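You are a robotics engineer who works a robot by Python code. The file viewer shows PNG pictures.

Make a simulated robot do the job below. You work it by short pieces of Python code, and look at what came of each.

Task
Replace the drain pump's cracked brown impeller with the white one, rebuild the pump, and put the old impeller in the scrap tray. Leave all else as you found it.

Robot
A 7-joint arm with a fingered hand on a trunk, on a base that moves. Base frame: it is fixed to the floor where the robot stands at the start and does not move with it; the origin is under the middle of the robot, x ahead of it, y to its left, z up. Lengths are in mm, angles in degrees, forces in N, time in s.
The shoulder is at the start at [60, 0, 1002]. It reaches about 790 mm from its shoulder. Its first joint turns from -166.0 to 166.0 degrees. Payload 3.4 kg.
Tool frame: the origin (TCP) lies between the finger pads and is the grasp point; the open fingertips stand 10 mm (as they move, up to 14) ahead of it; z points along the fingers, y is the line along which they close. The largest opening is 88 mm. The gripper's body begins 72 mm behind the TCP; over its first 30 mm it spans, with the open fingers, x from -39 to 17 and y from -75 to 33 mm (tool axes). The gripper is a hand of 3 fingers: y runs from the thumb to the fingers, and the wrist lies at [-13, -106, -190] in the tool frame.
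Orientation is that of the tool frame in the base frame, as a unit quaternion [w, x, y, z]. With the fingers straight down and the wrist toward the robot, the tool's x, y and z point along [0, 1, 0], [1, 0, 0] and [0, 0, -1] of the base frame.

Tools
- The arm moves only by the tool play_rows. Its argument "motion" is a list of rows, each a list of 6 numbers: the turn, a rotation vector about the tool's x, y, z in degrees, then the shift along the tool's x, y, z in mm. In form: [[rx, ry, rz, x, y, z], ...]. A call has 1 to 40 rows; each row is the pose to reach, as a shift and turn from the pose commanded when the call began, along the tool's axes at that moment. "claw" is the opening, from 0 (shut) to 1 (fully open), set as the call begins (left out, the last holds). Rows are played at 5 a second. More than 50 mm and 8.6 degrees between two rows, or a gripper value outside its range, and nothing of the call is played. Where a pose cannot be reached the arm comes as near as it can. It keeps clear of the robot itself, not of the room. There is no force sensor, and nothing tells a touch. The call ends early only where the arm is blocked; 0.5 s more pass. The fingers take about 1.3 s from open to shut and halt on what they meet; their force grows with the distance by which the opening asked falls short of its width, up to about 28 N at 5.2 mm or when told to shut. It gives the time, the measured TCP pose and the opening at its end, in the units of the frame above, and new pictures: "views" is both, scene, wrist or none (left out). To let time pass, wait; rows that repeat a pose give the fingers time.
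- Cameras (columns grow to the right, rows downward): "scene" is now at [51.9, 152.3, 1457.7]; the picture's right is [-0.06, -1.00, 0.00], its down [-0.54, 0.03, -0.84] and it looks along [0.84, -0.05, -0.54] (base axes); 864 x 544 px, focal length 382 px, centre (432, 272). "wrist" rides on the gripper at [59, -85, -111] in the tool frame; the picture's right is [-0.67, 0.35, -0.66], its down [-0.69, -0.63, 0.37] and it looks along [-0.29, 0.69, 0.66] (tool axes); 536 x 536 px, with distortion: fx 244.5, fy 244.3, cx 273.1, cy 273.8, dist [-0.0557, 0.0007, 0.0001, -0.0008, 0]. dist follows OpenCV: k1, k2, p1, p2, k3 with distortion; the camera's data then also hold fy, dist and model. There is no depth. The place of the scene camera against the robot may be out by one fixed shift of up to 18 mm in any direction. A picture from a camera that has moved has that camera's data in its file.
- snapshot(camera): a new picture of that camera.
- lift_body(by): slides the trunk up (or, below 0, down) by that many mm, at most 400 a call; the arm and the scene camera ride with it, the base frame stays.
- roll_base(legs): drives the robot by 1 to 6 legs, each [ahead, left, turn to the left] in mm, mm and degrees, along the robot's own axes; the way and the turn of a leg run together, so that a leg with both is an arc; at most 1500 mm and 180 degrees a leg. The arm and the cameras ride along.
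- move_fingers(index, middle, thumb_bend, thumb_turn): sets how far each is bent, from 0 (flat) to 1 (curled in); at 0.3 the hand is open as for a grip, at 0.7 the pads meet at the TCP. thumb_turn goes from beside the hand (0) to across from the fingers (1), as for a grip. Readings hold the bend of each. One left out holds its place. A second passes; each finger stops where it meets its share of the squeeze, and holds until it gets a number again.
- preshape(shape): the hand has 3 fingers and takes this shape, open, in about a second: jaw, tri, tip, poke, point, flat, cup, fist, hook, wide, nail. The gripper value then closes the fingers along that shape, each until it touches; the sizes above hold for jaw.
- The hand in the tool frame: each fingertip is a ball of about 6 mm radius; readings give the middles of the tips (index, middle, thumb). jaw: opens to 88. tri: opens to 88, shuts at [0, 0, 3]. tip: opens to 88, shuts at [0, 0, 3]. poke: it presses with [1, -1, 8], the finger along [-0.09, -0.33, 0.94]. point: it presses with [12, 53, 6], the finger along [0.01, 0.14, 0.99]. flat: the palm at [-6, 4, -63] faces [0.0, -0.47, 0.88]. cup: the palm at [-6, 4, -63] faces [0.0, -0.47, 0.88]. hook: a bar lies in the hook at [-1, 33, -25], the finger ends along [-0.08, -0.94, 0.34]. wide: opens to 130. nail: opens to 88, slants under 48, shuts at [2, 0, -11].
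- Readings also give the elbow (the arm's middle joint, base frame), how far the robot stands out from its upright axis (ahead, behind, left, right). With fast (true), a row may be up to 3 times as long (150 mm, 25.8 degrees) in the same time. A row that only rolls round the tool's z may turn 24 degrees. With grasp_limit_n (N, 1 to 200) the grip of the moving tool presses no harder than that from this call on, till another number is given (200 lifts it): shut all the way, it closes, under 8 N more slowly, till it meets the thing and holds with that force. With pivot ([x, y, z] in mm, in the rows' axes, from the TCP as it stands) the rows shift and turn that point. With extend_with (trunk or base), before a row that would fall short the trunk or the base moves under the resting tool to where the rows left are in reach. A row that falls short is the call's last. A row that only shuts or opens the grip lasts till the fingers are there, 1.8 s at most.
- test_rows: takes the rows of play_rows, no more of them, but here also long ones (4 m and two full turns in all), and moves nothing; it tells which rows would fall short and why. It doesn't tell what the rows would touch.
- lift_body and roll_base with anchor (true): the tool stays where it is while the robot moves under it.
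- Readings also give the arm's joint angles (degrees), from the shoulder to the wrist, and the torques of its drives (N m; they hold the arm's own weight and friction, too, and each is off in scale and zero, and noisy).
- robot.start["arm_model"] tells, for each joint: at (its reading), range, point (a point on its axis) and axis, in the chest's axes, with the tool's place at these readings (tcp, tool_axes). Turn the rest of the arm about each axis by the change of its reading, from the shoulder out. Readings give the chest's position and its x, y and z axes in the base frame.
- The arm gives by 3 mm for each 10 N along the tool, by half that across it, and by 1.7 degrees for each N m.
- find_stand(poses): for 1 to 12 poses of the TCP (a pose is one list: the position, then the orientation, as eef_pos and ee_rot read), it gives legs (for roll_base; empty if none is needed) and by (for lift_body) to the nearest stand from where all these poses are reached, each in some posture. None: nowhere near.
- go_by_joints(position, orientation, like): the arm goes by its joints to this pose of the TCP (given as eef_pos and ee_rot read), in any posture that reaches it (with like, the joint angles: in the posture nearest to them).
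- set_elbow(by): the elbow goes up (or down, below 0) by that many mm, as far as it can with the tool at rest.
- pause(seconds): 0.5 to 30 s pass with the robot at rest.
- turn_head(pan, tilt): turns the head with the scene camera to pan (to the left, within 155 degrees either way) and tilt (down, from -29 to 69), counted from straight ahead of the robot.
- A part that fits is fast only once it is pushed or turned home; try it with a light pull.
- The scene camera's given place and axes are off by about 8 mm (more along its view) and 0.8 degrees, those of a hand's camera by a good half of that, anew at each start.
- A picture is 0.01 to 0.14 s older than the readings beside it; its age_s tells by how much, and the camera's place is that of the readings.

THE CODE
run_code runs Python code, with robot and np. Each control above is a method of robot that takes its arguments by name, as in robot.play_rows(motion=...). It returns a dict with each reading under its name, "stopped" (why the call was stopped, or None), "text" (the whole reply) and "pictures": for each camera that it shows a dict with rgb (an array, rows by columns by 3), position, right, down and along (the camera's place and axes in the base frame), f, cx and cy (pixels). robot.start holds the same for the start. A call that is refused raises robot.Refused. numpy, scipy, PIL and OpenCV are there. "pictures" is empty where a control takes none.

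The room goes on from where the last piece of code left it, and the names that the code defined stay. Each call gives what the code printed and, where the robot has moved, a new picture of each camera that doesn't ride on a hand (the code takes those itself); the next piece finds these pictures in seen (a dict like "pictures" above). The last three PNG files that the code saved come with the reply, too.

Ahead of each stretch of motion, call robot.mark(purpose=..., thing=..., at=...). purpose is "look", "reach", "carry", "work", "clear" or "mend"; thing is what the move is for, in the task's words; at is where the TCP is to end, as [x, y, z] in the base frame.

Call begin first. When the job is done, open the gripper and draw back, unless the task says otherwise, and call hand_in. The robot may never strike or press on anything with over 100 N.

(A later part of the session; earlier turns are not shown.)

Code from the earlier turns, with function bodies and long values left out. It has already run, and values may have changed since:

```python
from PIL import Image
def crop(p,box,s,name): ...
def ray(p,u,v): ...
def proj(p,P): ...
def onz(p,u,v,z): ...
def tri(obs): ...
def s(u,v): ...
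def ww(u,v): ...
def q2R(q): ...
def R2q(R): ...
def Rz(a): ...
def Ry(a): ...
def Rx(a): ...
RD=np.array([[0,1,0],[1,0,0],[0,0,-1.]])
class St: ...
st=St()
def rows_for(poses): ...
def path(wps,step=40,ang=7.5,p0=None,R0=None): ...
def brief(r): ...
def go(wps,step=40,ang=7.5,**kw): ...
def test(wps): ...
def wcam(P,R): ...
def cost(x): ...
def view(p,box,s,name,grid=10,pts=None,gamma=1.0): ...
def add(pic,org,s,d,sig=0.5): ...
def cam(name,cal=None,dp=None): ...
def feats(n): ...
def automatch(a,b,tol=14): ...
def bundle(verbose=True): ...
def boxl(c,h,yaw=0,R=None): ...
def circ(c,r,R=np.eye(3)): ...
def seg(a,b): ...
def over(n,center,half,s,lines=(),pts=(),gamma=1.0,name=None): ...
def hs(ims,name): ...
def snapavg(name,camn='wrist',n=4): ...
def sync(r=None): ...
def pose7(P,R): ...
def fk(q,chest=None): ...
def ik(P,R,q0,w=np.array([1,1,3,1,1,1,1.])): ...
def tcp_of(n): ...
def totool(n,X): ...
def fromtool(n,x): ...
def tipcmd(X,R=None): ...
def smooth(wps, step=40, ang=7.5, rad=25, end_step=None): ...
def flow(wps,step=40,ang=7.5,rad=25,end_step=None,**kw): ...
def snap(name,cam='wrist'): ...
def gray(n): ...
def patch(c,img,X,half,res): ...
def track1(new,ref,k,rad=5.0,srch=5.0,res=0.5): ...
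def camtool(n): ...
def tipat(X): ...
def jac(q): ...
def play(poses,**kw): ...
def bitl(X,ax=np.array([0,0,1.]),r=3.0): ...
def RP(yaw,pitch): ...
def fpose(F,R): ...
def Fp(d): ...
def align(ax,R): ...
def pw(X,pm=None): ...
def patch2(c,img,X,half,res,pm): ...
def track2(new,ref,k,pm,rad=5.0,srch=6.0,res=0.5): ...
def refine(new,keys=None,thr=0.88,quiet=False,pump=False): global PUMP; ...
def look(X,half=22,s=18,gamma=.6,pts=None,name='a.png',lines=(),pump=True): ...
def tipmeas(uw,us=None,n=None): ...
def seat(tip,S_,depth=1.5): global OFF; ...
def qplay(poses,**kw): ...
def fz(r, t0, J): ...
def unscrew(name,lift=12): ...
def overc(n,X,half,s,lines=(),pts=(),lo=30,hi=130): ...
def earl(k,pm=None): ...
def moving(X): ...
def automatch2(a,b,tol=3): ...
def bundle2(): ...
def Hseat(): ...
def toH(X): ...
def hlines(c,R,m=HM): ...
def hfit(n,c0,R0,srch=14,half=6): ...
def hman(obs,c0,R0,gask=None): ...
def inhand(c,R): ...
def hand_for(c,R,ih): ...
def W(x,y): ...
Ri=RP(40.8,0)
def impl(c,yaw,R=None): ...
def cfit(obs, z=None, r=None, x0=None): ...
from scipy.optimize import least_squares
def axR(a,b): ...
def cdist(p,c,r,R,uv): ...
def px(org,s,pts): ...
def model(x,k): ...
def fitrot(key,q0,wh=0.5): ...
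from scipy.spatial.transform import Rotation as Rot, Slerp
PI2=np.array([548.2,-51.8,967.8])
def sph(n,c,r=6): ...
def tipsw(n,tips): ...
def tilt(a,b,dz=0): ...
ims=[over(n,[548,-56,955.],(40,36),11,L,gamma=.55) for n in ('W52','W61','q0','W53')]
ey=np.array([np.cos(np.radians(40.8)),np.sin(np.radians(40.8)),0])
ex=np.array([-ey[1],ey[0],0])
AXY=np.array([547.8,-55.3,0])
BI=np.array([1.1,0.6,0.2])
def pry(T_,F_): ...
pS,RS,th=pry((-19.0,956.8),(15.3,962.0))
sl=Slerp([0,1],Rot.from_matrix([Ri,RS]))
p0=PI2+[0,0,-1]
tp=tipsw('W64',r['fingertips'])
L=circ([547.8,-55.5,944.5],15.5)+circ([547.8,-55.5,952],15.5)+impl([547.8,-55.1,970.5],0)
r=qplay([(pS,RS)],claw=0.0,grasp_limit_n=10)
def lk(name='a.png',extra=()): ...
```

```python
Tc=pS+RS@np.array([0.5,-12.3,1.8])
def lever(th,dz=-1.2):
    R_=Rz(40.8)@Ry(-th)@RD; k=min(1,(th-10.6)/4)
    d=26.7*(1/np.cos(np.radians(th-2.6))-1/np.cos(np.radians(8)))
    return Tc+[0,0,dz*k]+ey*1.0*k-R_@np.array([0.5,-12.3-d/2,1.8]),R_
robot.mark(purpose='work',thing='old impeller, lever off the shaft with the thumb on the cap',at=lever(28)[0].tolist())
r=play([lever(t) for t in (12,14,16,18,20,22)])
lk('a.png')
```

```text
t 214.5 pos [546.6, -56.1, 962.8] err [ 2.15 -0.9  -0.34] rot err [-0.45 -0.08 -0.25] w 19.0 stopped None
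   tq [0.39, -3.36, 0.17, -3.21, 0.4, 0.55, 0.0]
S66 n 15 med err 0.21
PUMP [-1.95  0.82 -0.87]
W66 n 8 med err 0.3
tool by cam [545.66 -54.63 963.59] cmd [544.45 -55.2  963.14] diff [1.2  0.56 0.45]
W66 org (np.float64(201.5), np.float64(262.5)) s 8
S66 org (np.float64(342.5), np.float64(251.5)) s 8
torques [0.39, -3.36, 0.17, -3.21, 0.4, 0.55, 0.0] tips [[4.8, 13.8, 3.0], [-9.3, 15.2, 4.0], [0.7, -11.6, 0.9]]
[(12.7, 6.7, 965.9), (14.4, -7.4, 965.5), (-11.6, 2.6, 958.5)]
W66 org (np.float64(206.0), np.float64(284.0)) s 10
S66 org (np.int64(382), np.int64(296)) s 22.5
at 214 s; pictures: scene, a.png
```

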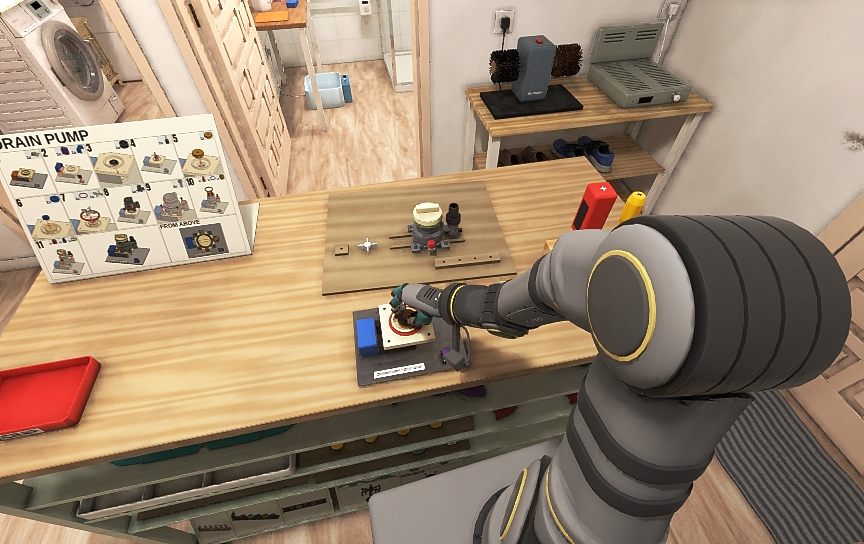

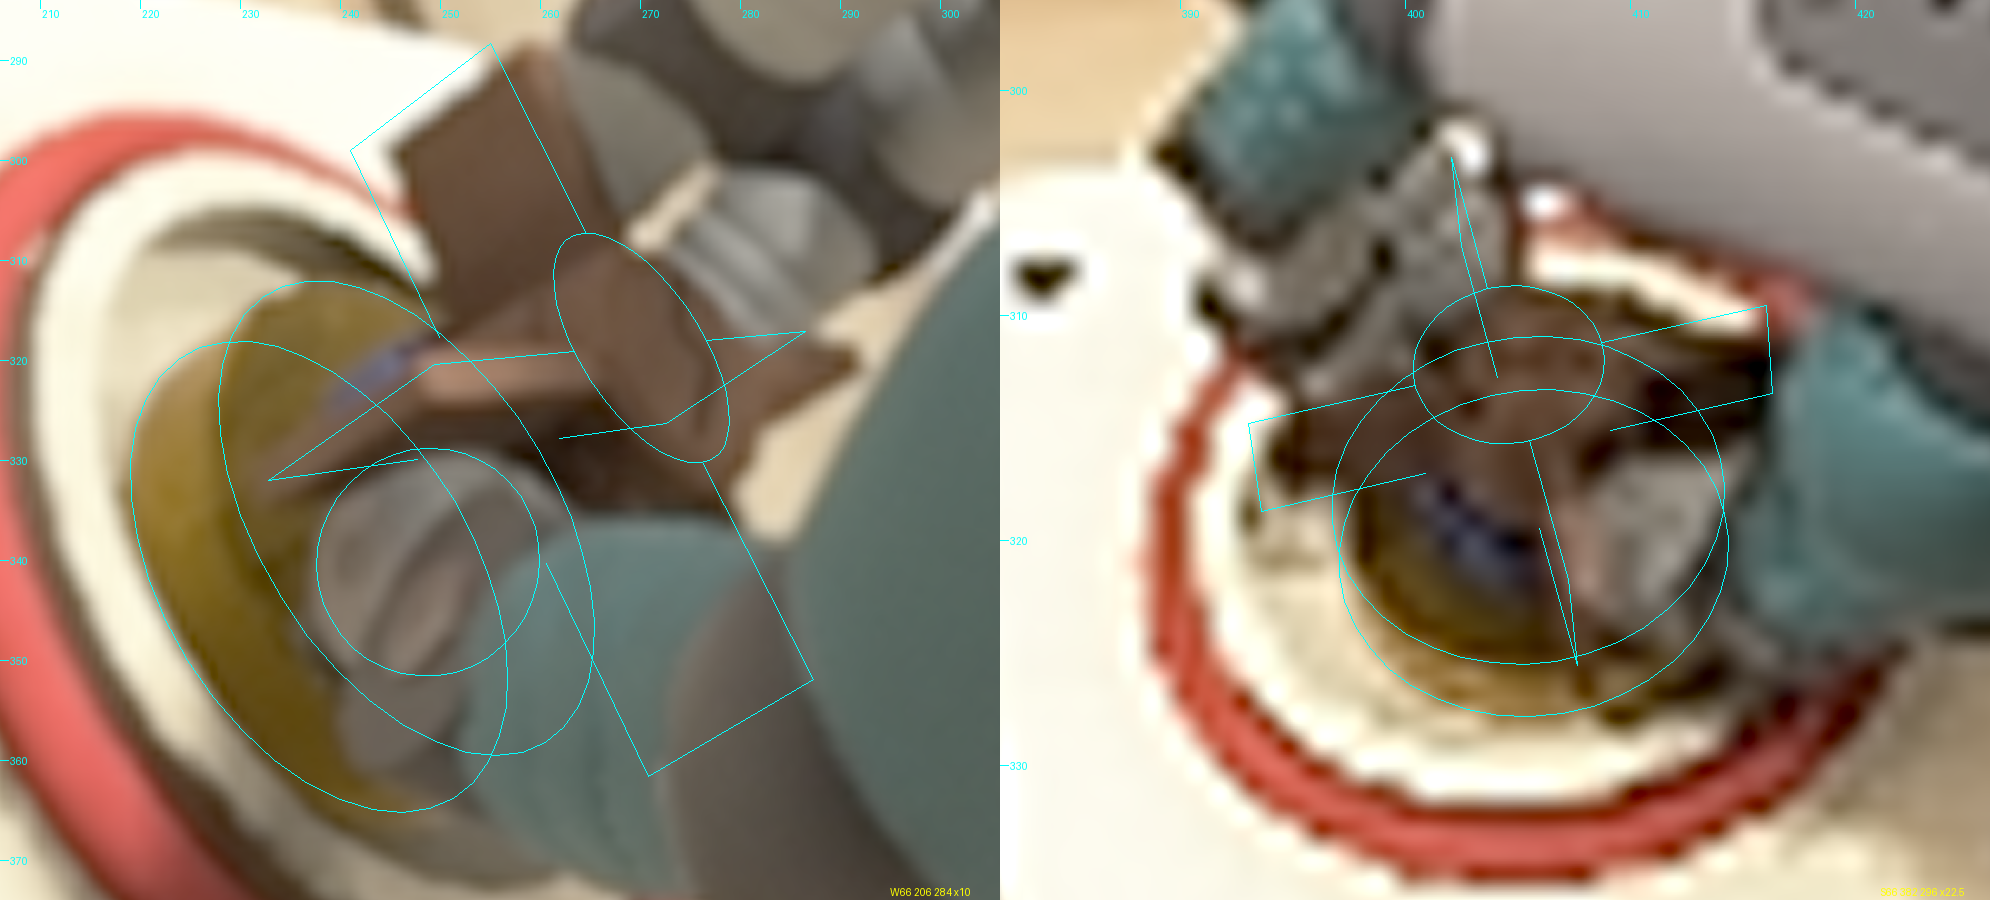

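```python
over('W66',(258,320),(42,40),16,gamma=.45,name='a.png')
over('S66',(404,314),(18,16),40,gamma=.5,name='b.png')
```

```text
W66 org (np.int64(216), np.int64(280)) s 16
S66 org (np.int64(386), np.int64(298)) s 40
at 214 s; pictures: a.png, b.png
```

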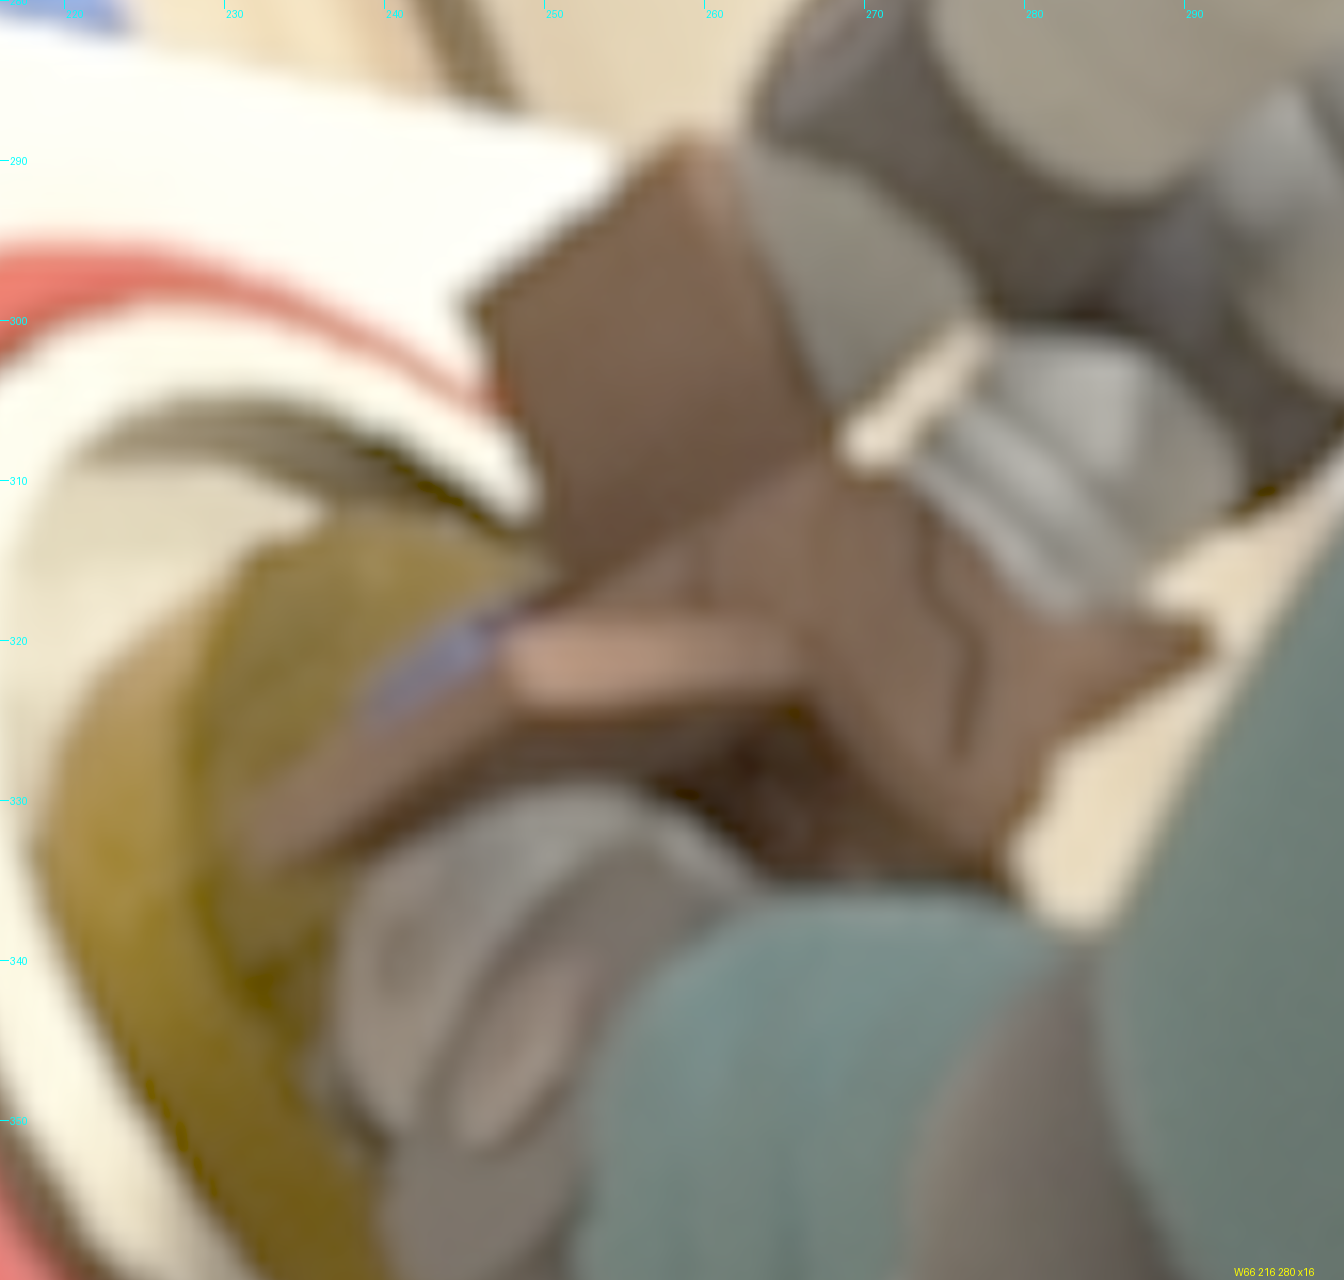

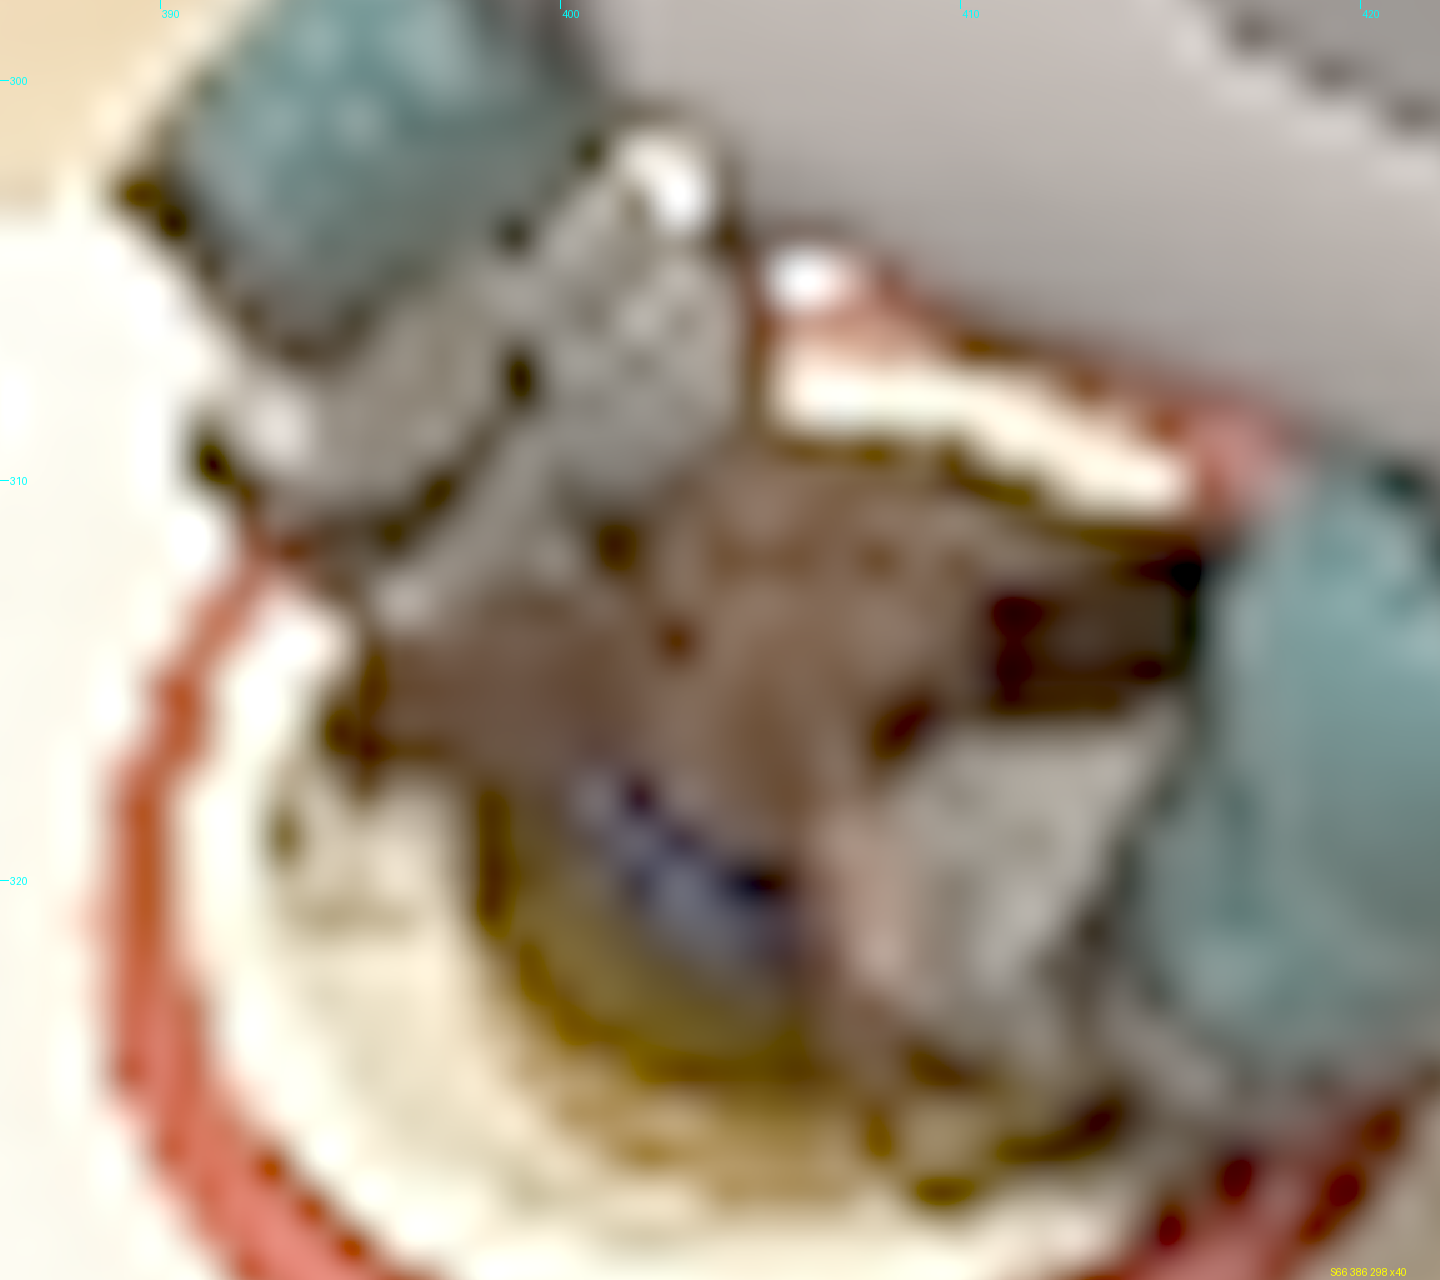

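```python
def ifit(obs,q0):
    def pose(q): return q[:3],axR(q[3],q[4])@Rz(q[5])
    def f(q):
        c,R_=pose(q); out=[]
        for n,P_,uv,w_ in obs: out+=list((proj(cam(n),c+R_@np.array(P_,float))-uv)*w_)
        return np.array(out)
    s_=least_squares(f,q0); print(s_.x.round(2),np.sqrt(np.mean(s_.fun**2)).round(2)); return pose(s_.x)
o=lambda u,v:np.array([216+u/16,280+v/16]); so=lambda u,v:np.array([386+u/40,298+v/40])
obs=[('W66',(-1.1,20.5,0),o(680,135),1),('W66',(-1.1,20.5,-12),o(458,305),1),('W66',(-20.5,0,0),o(508,665),1),('W66',(-20.5,0,-12),o(235,845),.7),('W66',(20.5,0,0),o(1210,645),1),('W66',(0,0,0),o(925,655),.7),
     ('S66',(0,20.5,0),so(350,640),.7),('S66',(0,-20.5,0),so(1205,540),.7),('S66',(-20.5,0,0),so(885,985),.7),('S66',(0,0,0),so(795,600),.7)]
c,R_=ifit(obs,[547,-56,972,0,0,0]); print(R_[:,2]@ey,R_[:,2]@ex, 'hub bottom',c-12*R_[:,2])
L=impl(c,0,R_)+circ([547.3,-56,952],15.5)
hs([over('W66',(258,320),(42,40),11,L,gamma=.45),over('S66',(404,314),(18,16),27.5,L,gamma=.5)],'c.png')
```

```text
[544.93 -57.58 972.56  -4.38  -2.89  -4.61] 0.44
-0.09075699609035515 0.01169416990993146 hub bottom [545.84 -56.97 960.61]
W66 org (np.int64(216), np.int64(280)) s 11
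S66 org (np.int64(386), np.int64(298)) s 27.5
at 214 s; pictures: c.png
```

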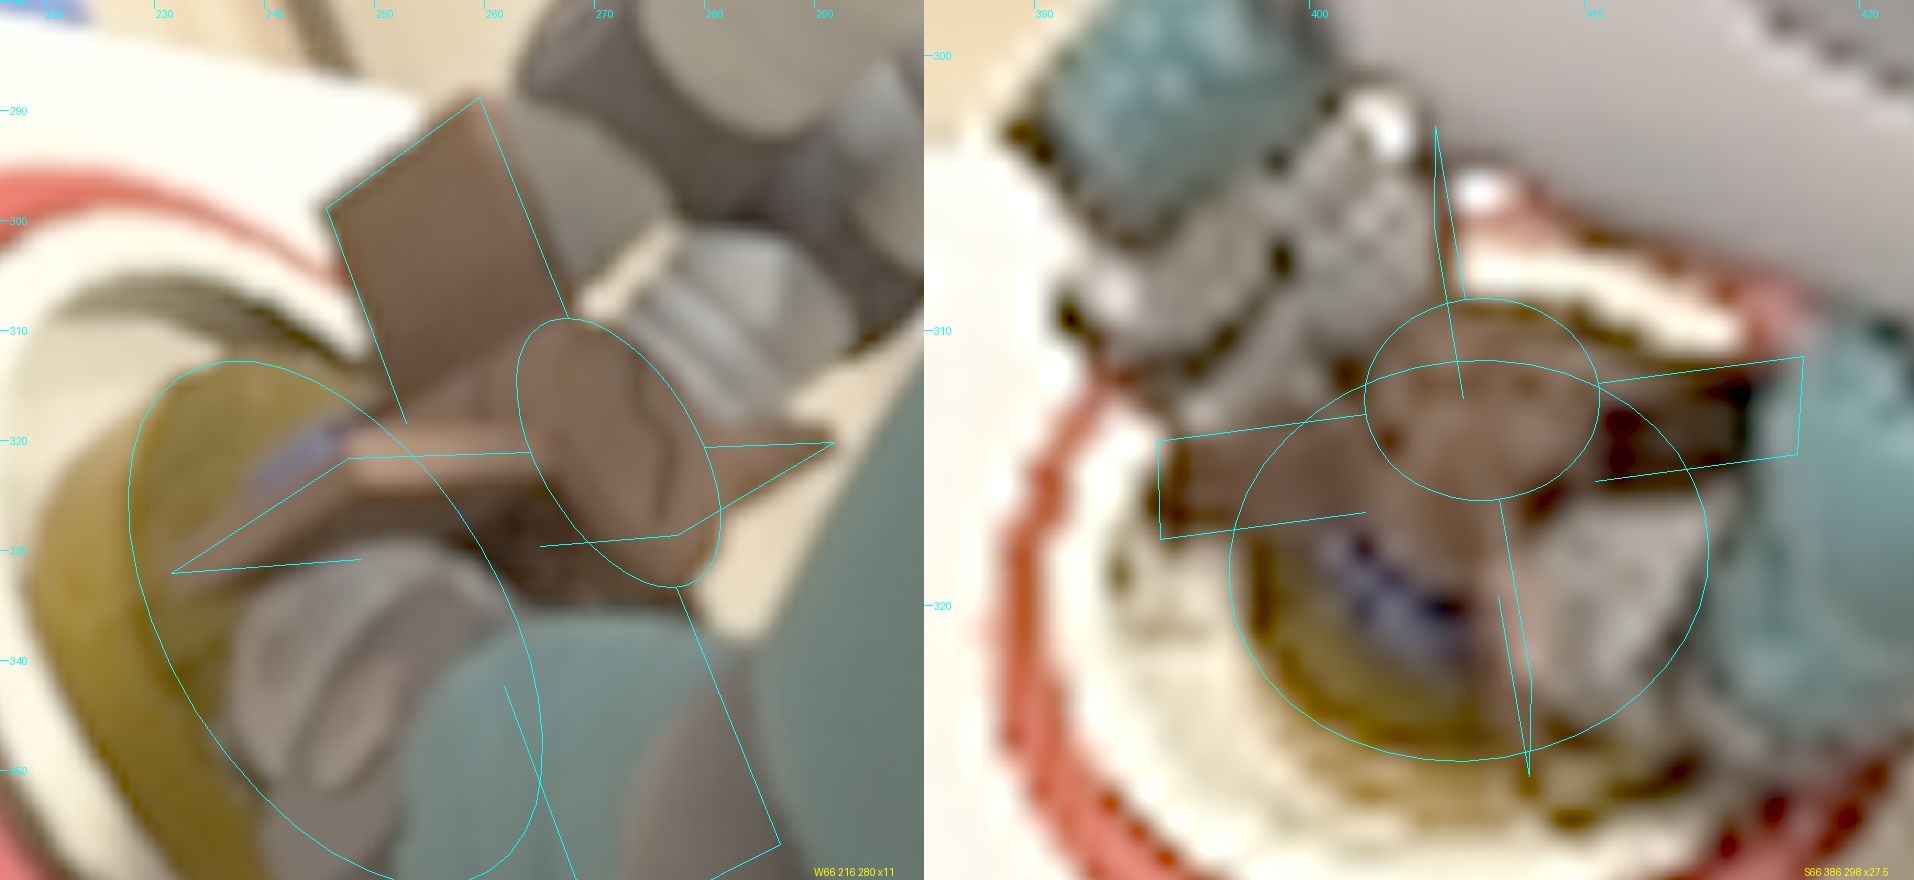

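```python
def lever2(th):
    p,R_=lever(th,dz=-1.2-1.3*min(1,(th-22)/5)); return p+ey*0.8*min(1,(th-22)/5),R_
robot.mark(purpose='work',thing='old impeller, lever off the shaft with the thumb on the cap',at=lever2(33)[0].tolist())
r=play([lever2(t) for t in (23,25,27,29,31,33)],claw=0.0,grasp_limit_n=16)
lk('a.png')
over('W67',(255,322),(42,40),16,gamma=.45,name='b.png')
```

```text
t 216.2 pos [546.8, -54.2, 964.0] err [ 2.    0.7  -0.61] rot err [-0.8   0.26 -0.38] w 18.6 stopped None
   tq [-0.16, -3.92, 0.73, -3.19, 0.53, 1.28, 0.02]
S67 n 15 med err 0.22
PUMP [-1.94  0.83 -0.92]
W67 n 8 med err 0.7
tool by cam [545.63 -54.79 964.76] cmd [544.8  -54.9  964.61] diff [0.83 0.11 0.15]
W67 org (np.float64(199.5), np.float64(263.5)) s 8
S67 org (np.float64(342.5), np.float64(251.5)) s 8
torques [-0.16, -3.92, 0.73, -3.19, 0.53, 1.28, 0.02] tips [[4.8, 13.8, 3.0], [-8.5, 14.1, 2.6], [1.0, -10.8, -0.2]]
[(12.0, 6.6, 969.5), (12.0, -6.7, 970.1), (-10.6, 2.8, 959.2)]
W67 org (np.float64(204.0), np.float64(286.0)) s 10
S67 org (np.int64(382), np.int64(296)) s 22.5
W67 org (np.int64(213), np.int64(282)) s 16
at 216 s; pictures: scene, a.png, b.png
```

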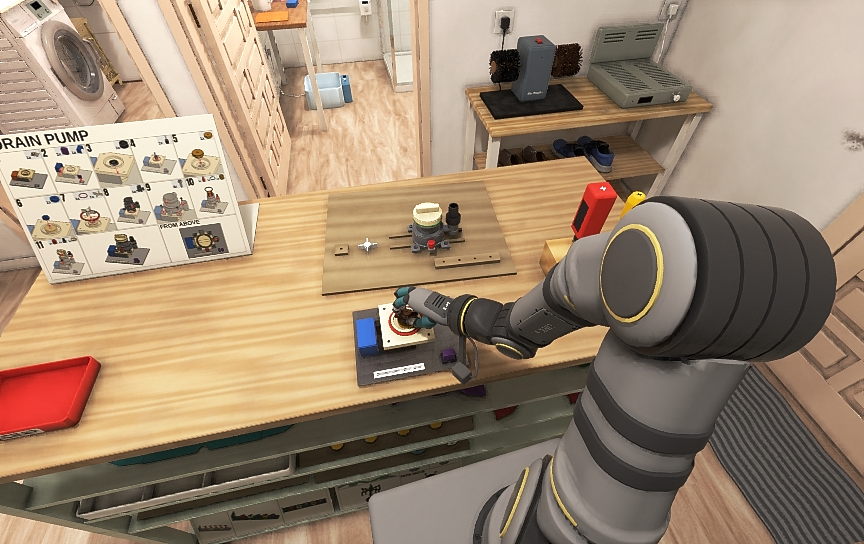

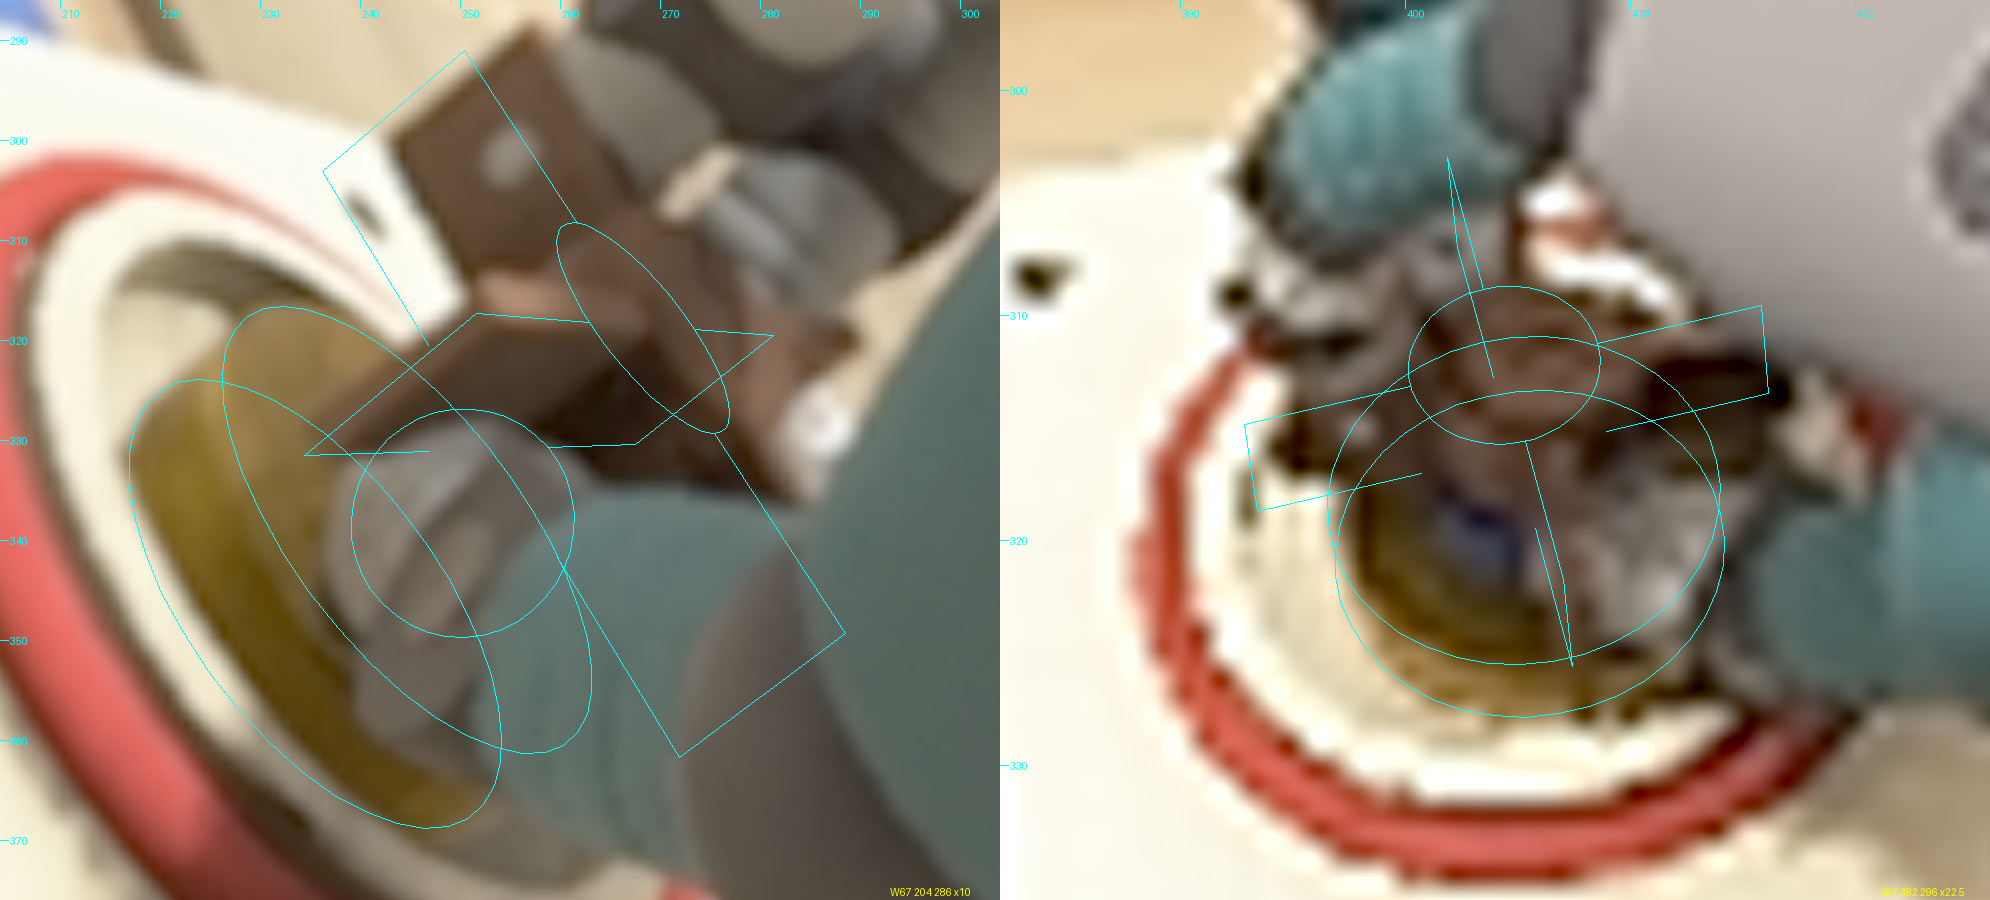

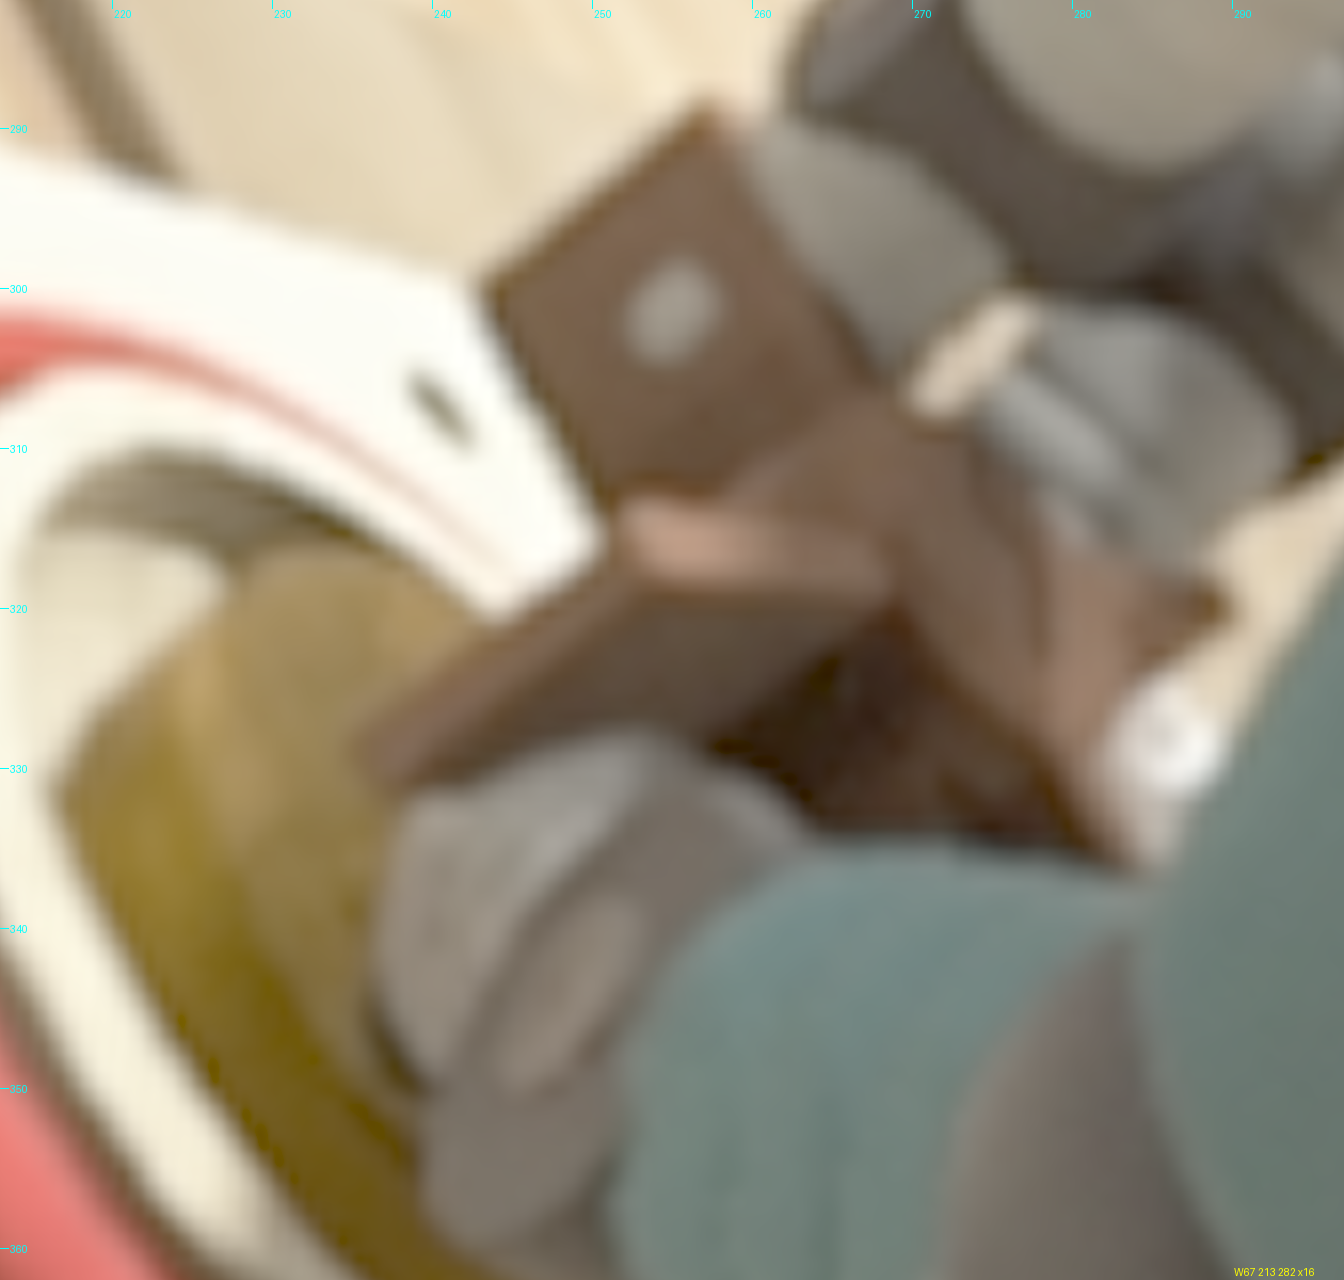

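```python
o=lambda u,v:np.array([213+u/16,282+v/16]); so=lambda u,v:np.array([382+(u-1000)/22.5,296+v/22.5])
obs=[('W67',(-1.1,20.5,0),o(705,105),1),('W67',(-1.1,20.5,-12),o(478,290),1),('W67',(-20.5,0,0),o(635,530),1),('W67',(-20.5,0,-12),o(370,765),.7),('W67',(20.5,0,0),o(1230,605),1),('W67',(0,0,0),o(975,570),.7),
     ('S67',(0,0,0),so(1535,360),.7),('S67',(-20.5,0,0),so(1590,570),.4)]
c,R_=ifit(obs,[547,-56,972,0,0,0]); print(R_[:,2]@ey,R_[:,2]@ex, 'hub bottom',c-12*R_[:,2])
L=impl(c,0,R_)+circ([547.3,-56,952],15.5)+circ([547.3,-56,944.5],15.5)+circ([547.8,-55.5,949],22)
hs([over('W67',(250,330),(46,44),10,L,gamma=.45),over('S67',(404,316),(18,16),27.5,L,gamma=.5)],'c.png')
```

```text
[545.14 -57.47 974.29  -5.04  -2.91  -5.28] 0.24
-0.0995517425628148 0.018907337106518773 hub bottom [546.2  -56.86 962.36]
W67 org (np.int64(204), np.int64(286)) s 10
S67 org (np.int64(386), np.int64(300)) s 27.5
at 216 s; pictures: c.png
```

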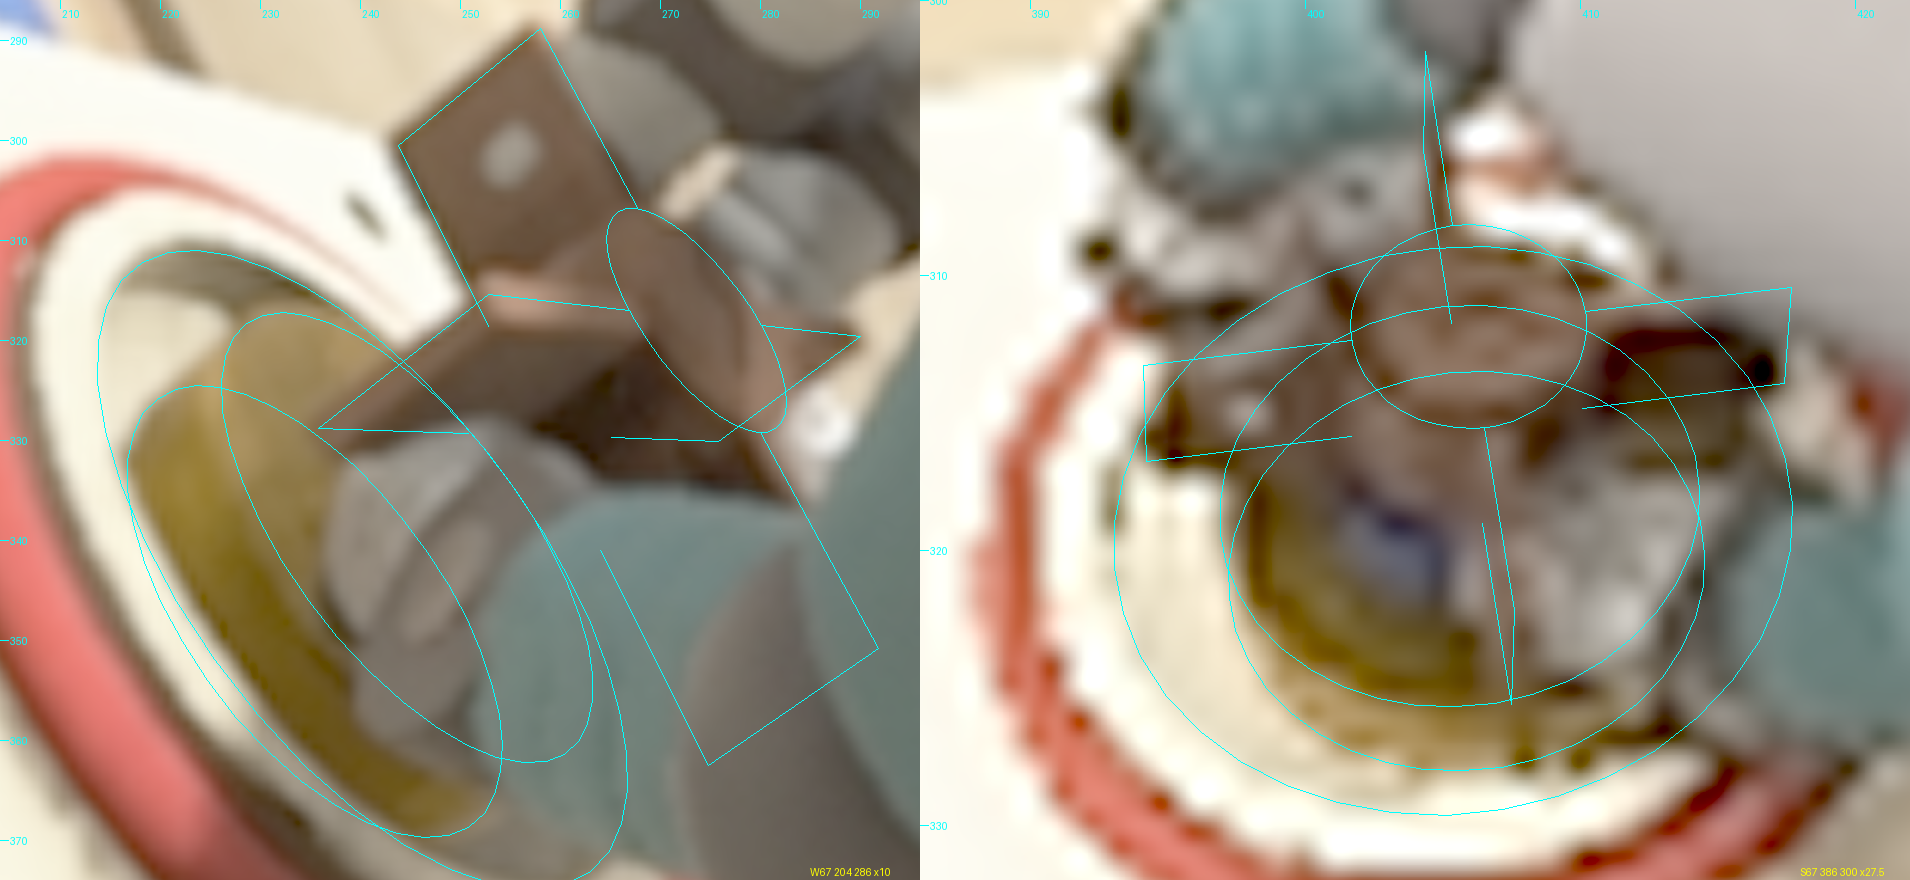

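```python
def lever3(th):
    p,R_=lever2(th); return p+[0,0,-1.8*min(1,(th-33)/4)],R_
robot.mark(purpose='work',thing='old impeller, lever off the shaft with the thumb on the cap',at=lever3(41)[0].tolist())
r=play([lever3(t) for t in (35,37,39,41)])
lk('a.png')
over('W68',(255,322),(42,40),16,gamma=.45,name='b.png'); print(r['joint angles'])
```

```text
t 217.6 pos [546.8, -54.9, 964.4] err [ 2.17  0.15 -0.87] rot err [-0.28 -0.04 -0.35] w 15.6 stopped None
   tq [-0.15, -5.39, 0.17, -2.77, 0.69, 1.05, -0.04]
S68 n 16 med err 0.2
PUMP [-1.9   0.76 -0.91]
W68 n 5 med err 0.83
tool by cam [545.88 -54.04 966.32] cmd [544.63 -55.05 965.27] diff [1.25 1.01 1.04]
W68 org (np.float64(198.5), np.float64(266.5)) s 8
S68 org (np.float64(342.5), np.float64(251.5)) s 8
torques [-0.15, -5.39, 0.17, -2.77, 0.69, 1.05, -0.04] tips [[4.0, 10.9, 2.8], [-9.2, 12.2, 2.8], [1.7, -9.8, 1.0]]
[(9.5, 6.2, 971.3), (10.4, -7.0, 972.2), (-7.4, 3.9, 959.1)]
W68 org (np.float64(203.0), np.float64(290.0)) s 10
S68 org (np.int64(382), np.int64(296)) s 22.5
W68 org (np.int64(213), np.int64(282)) s 16
[40.1, 22.3, 22.3, 146.3, 116.6, 64.4, -172.4]
at 218 s; pictures: scene, a.png, b.png
```

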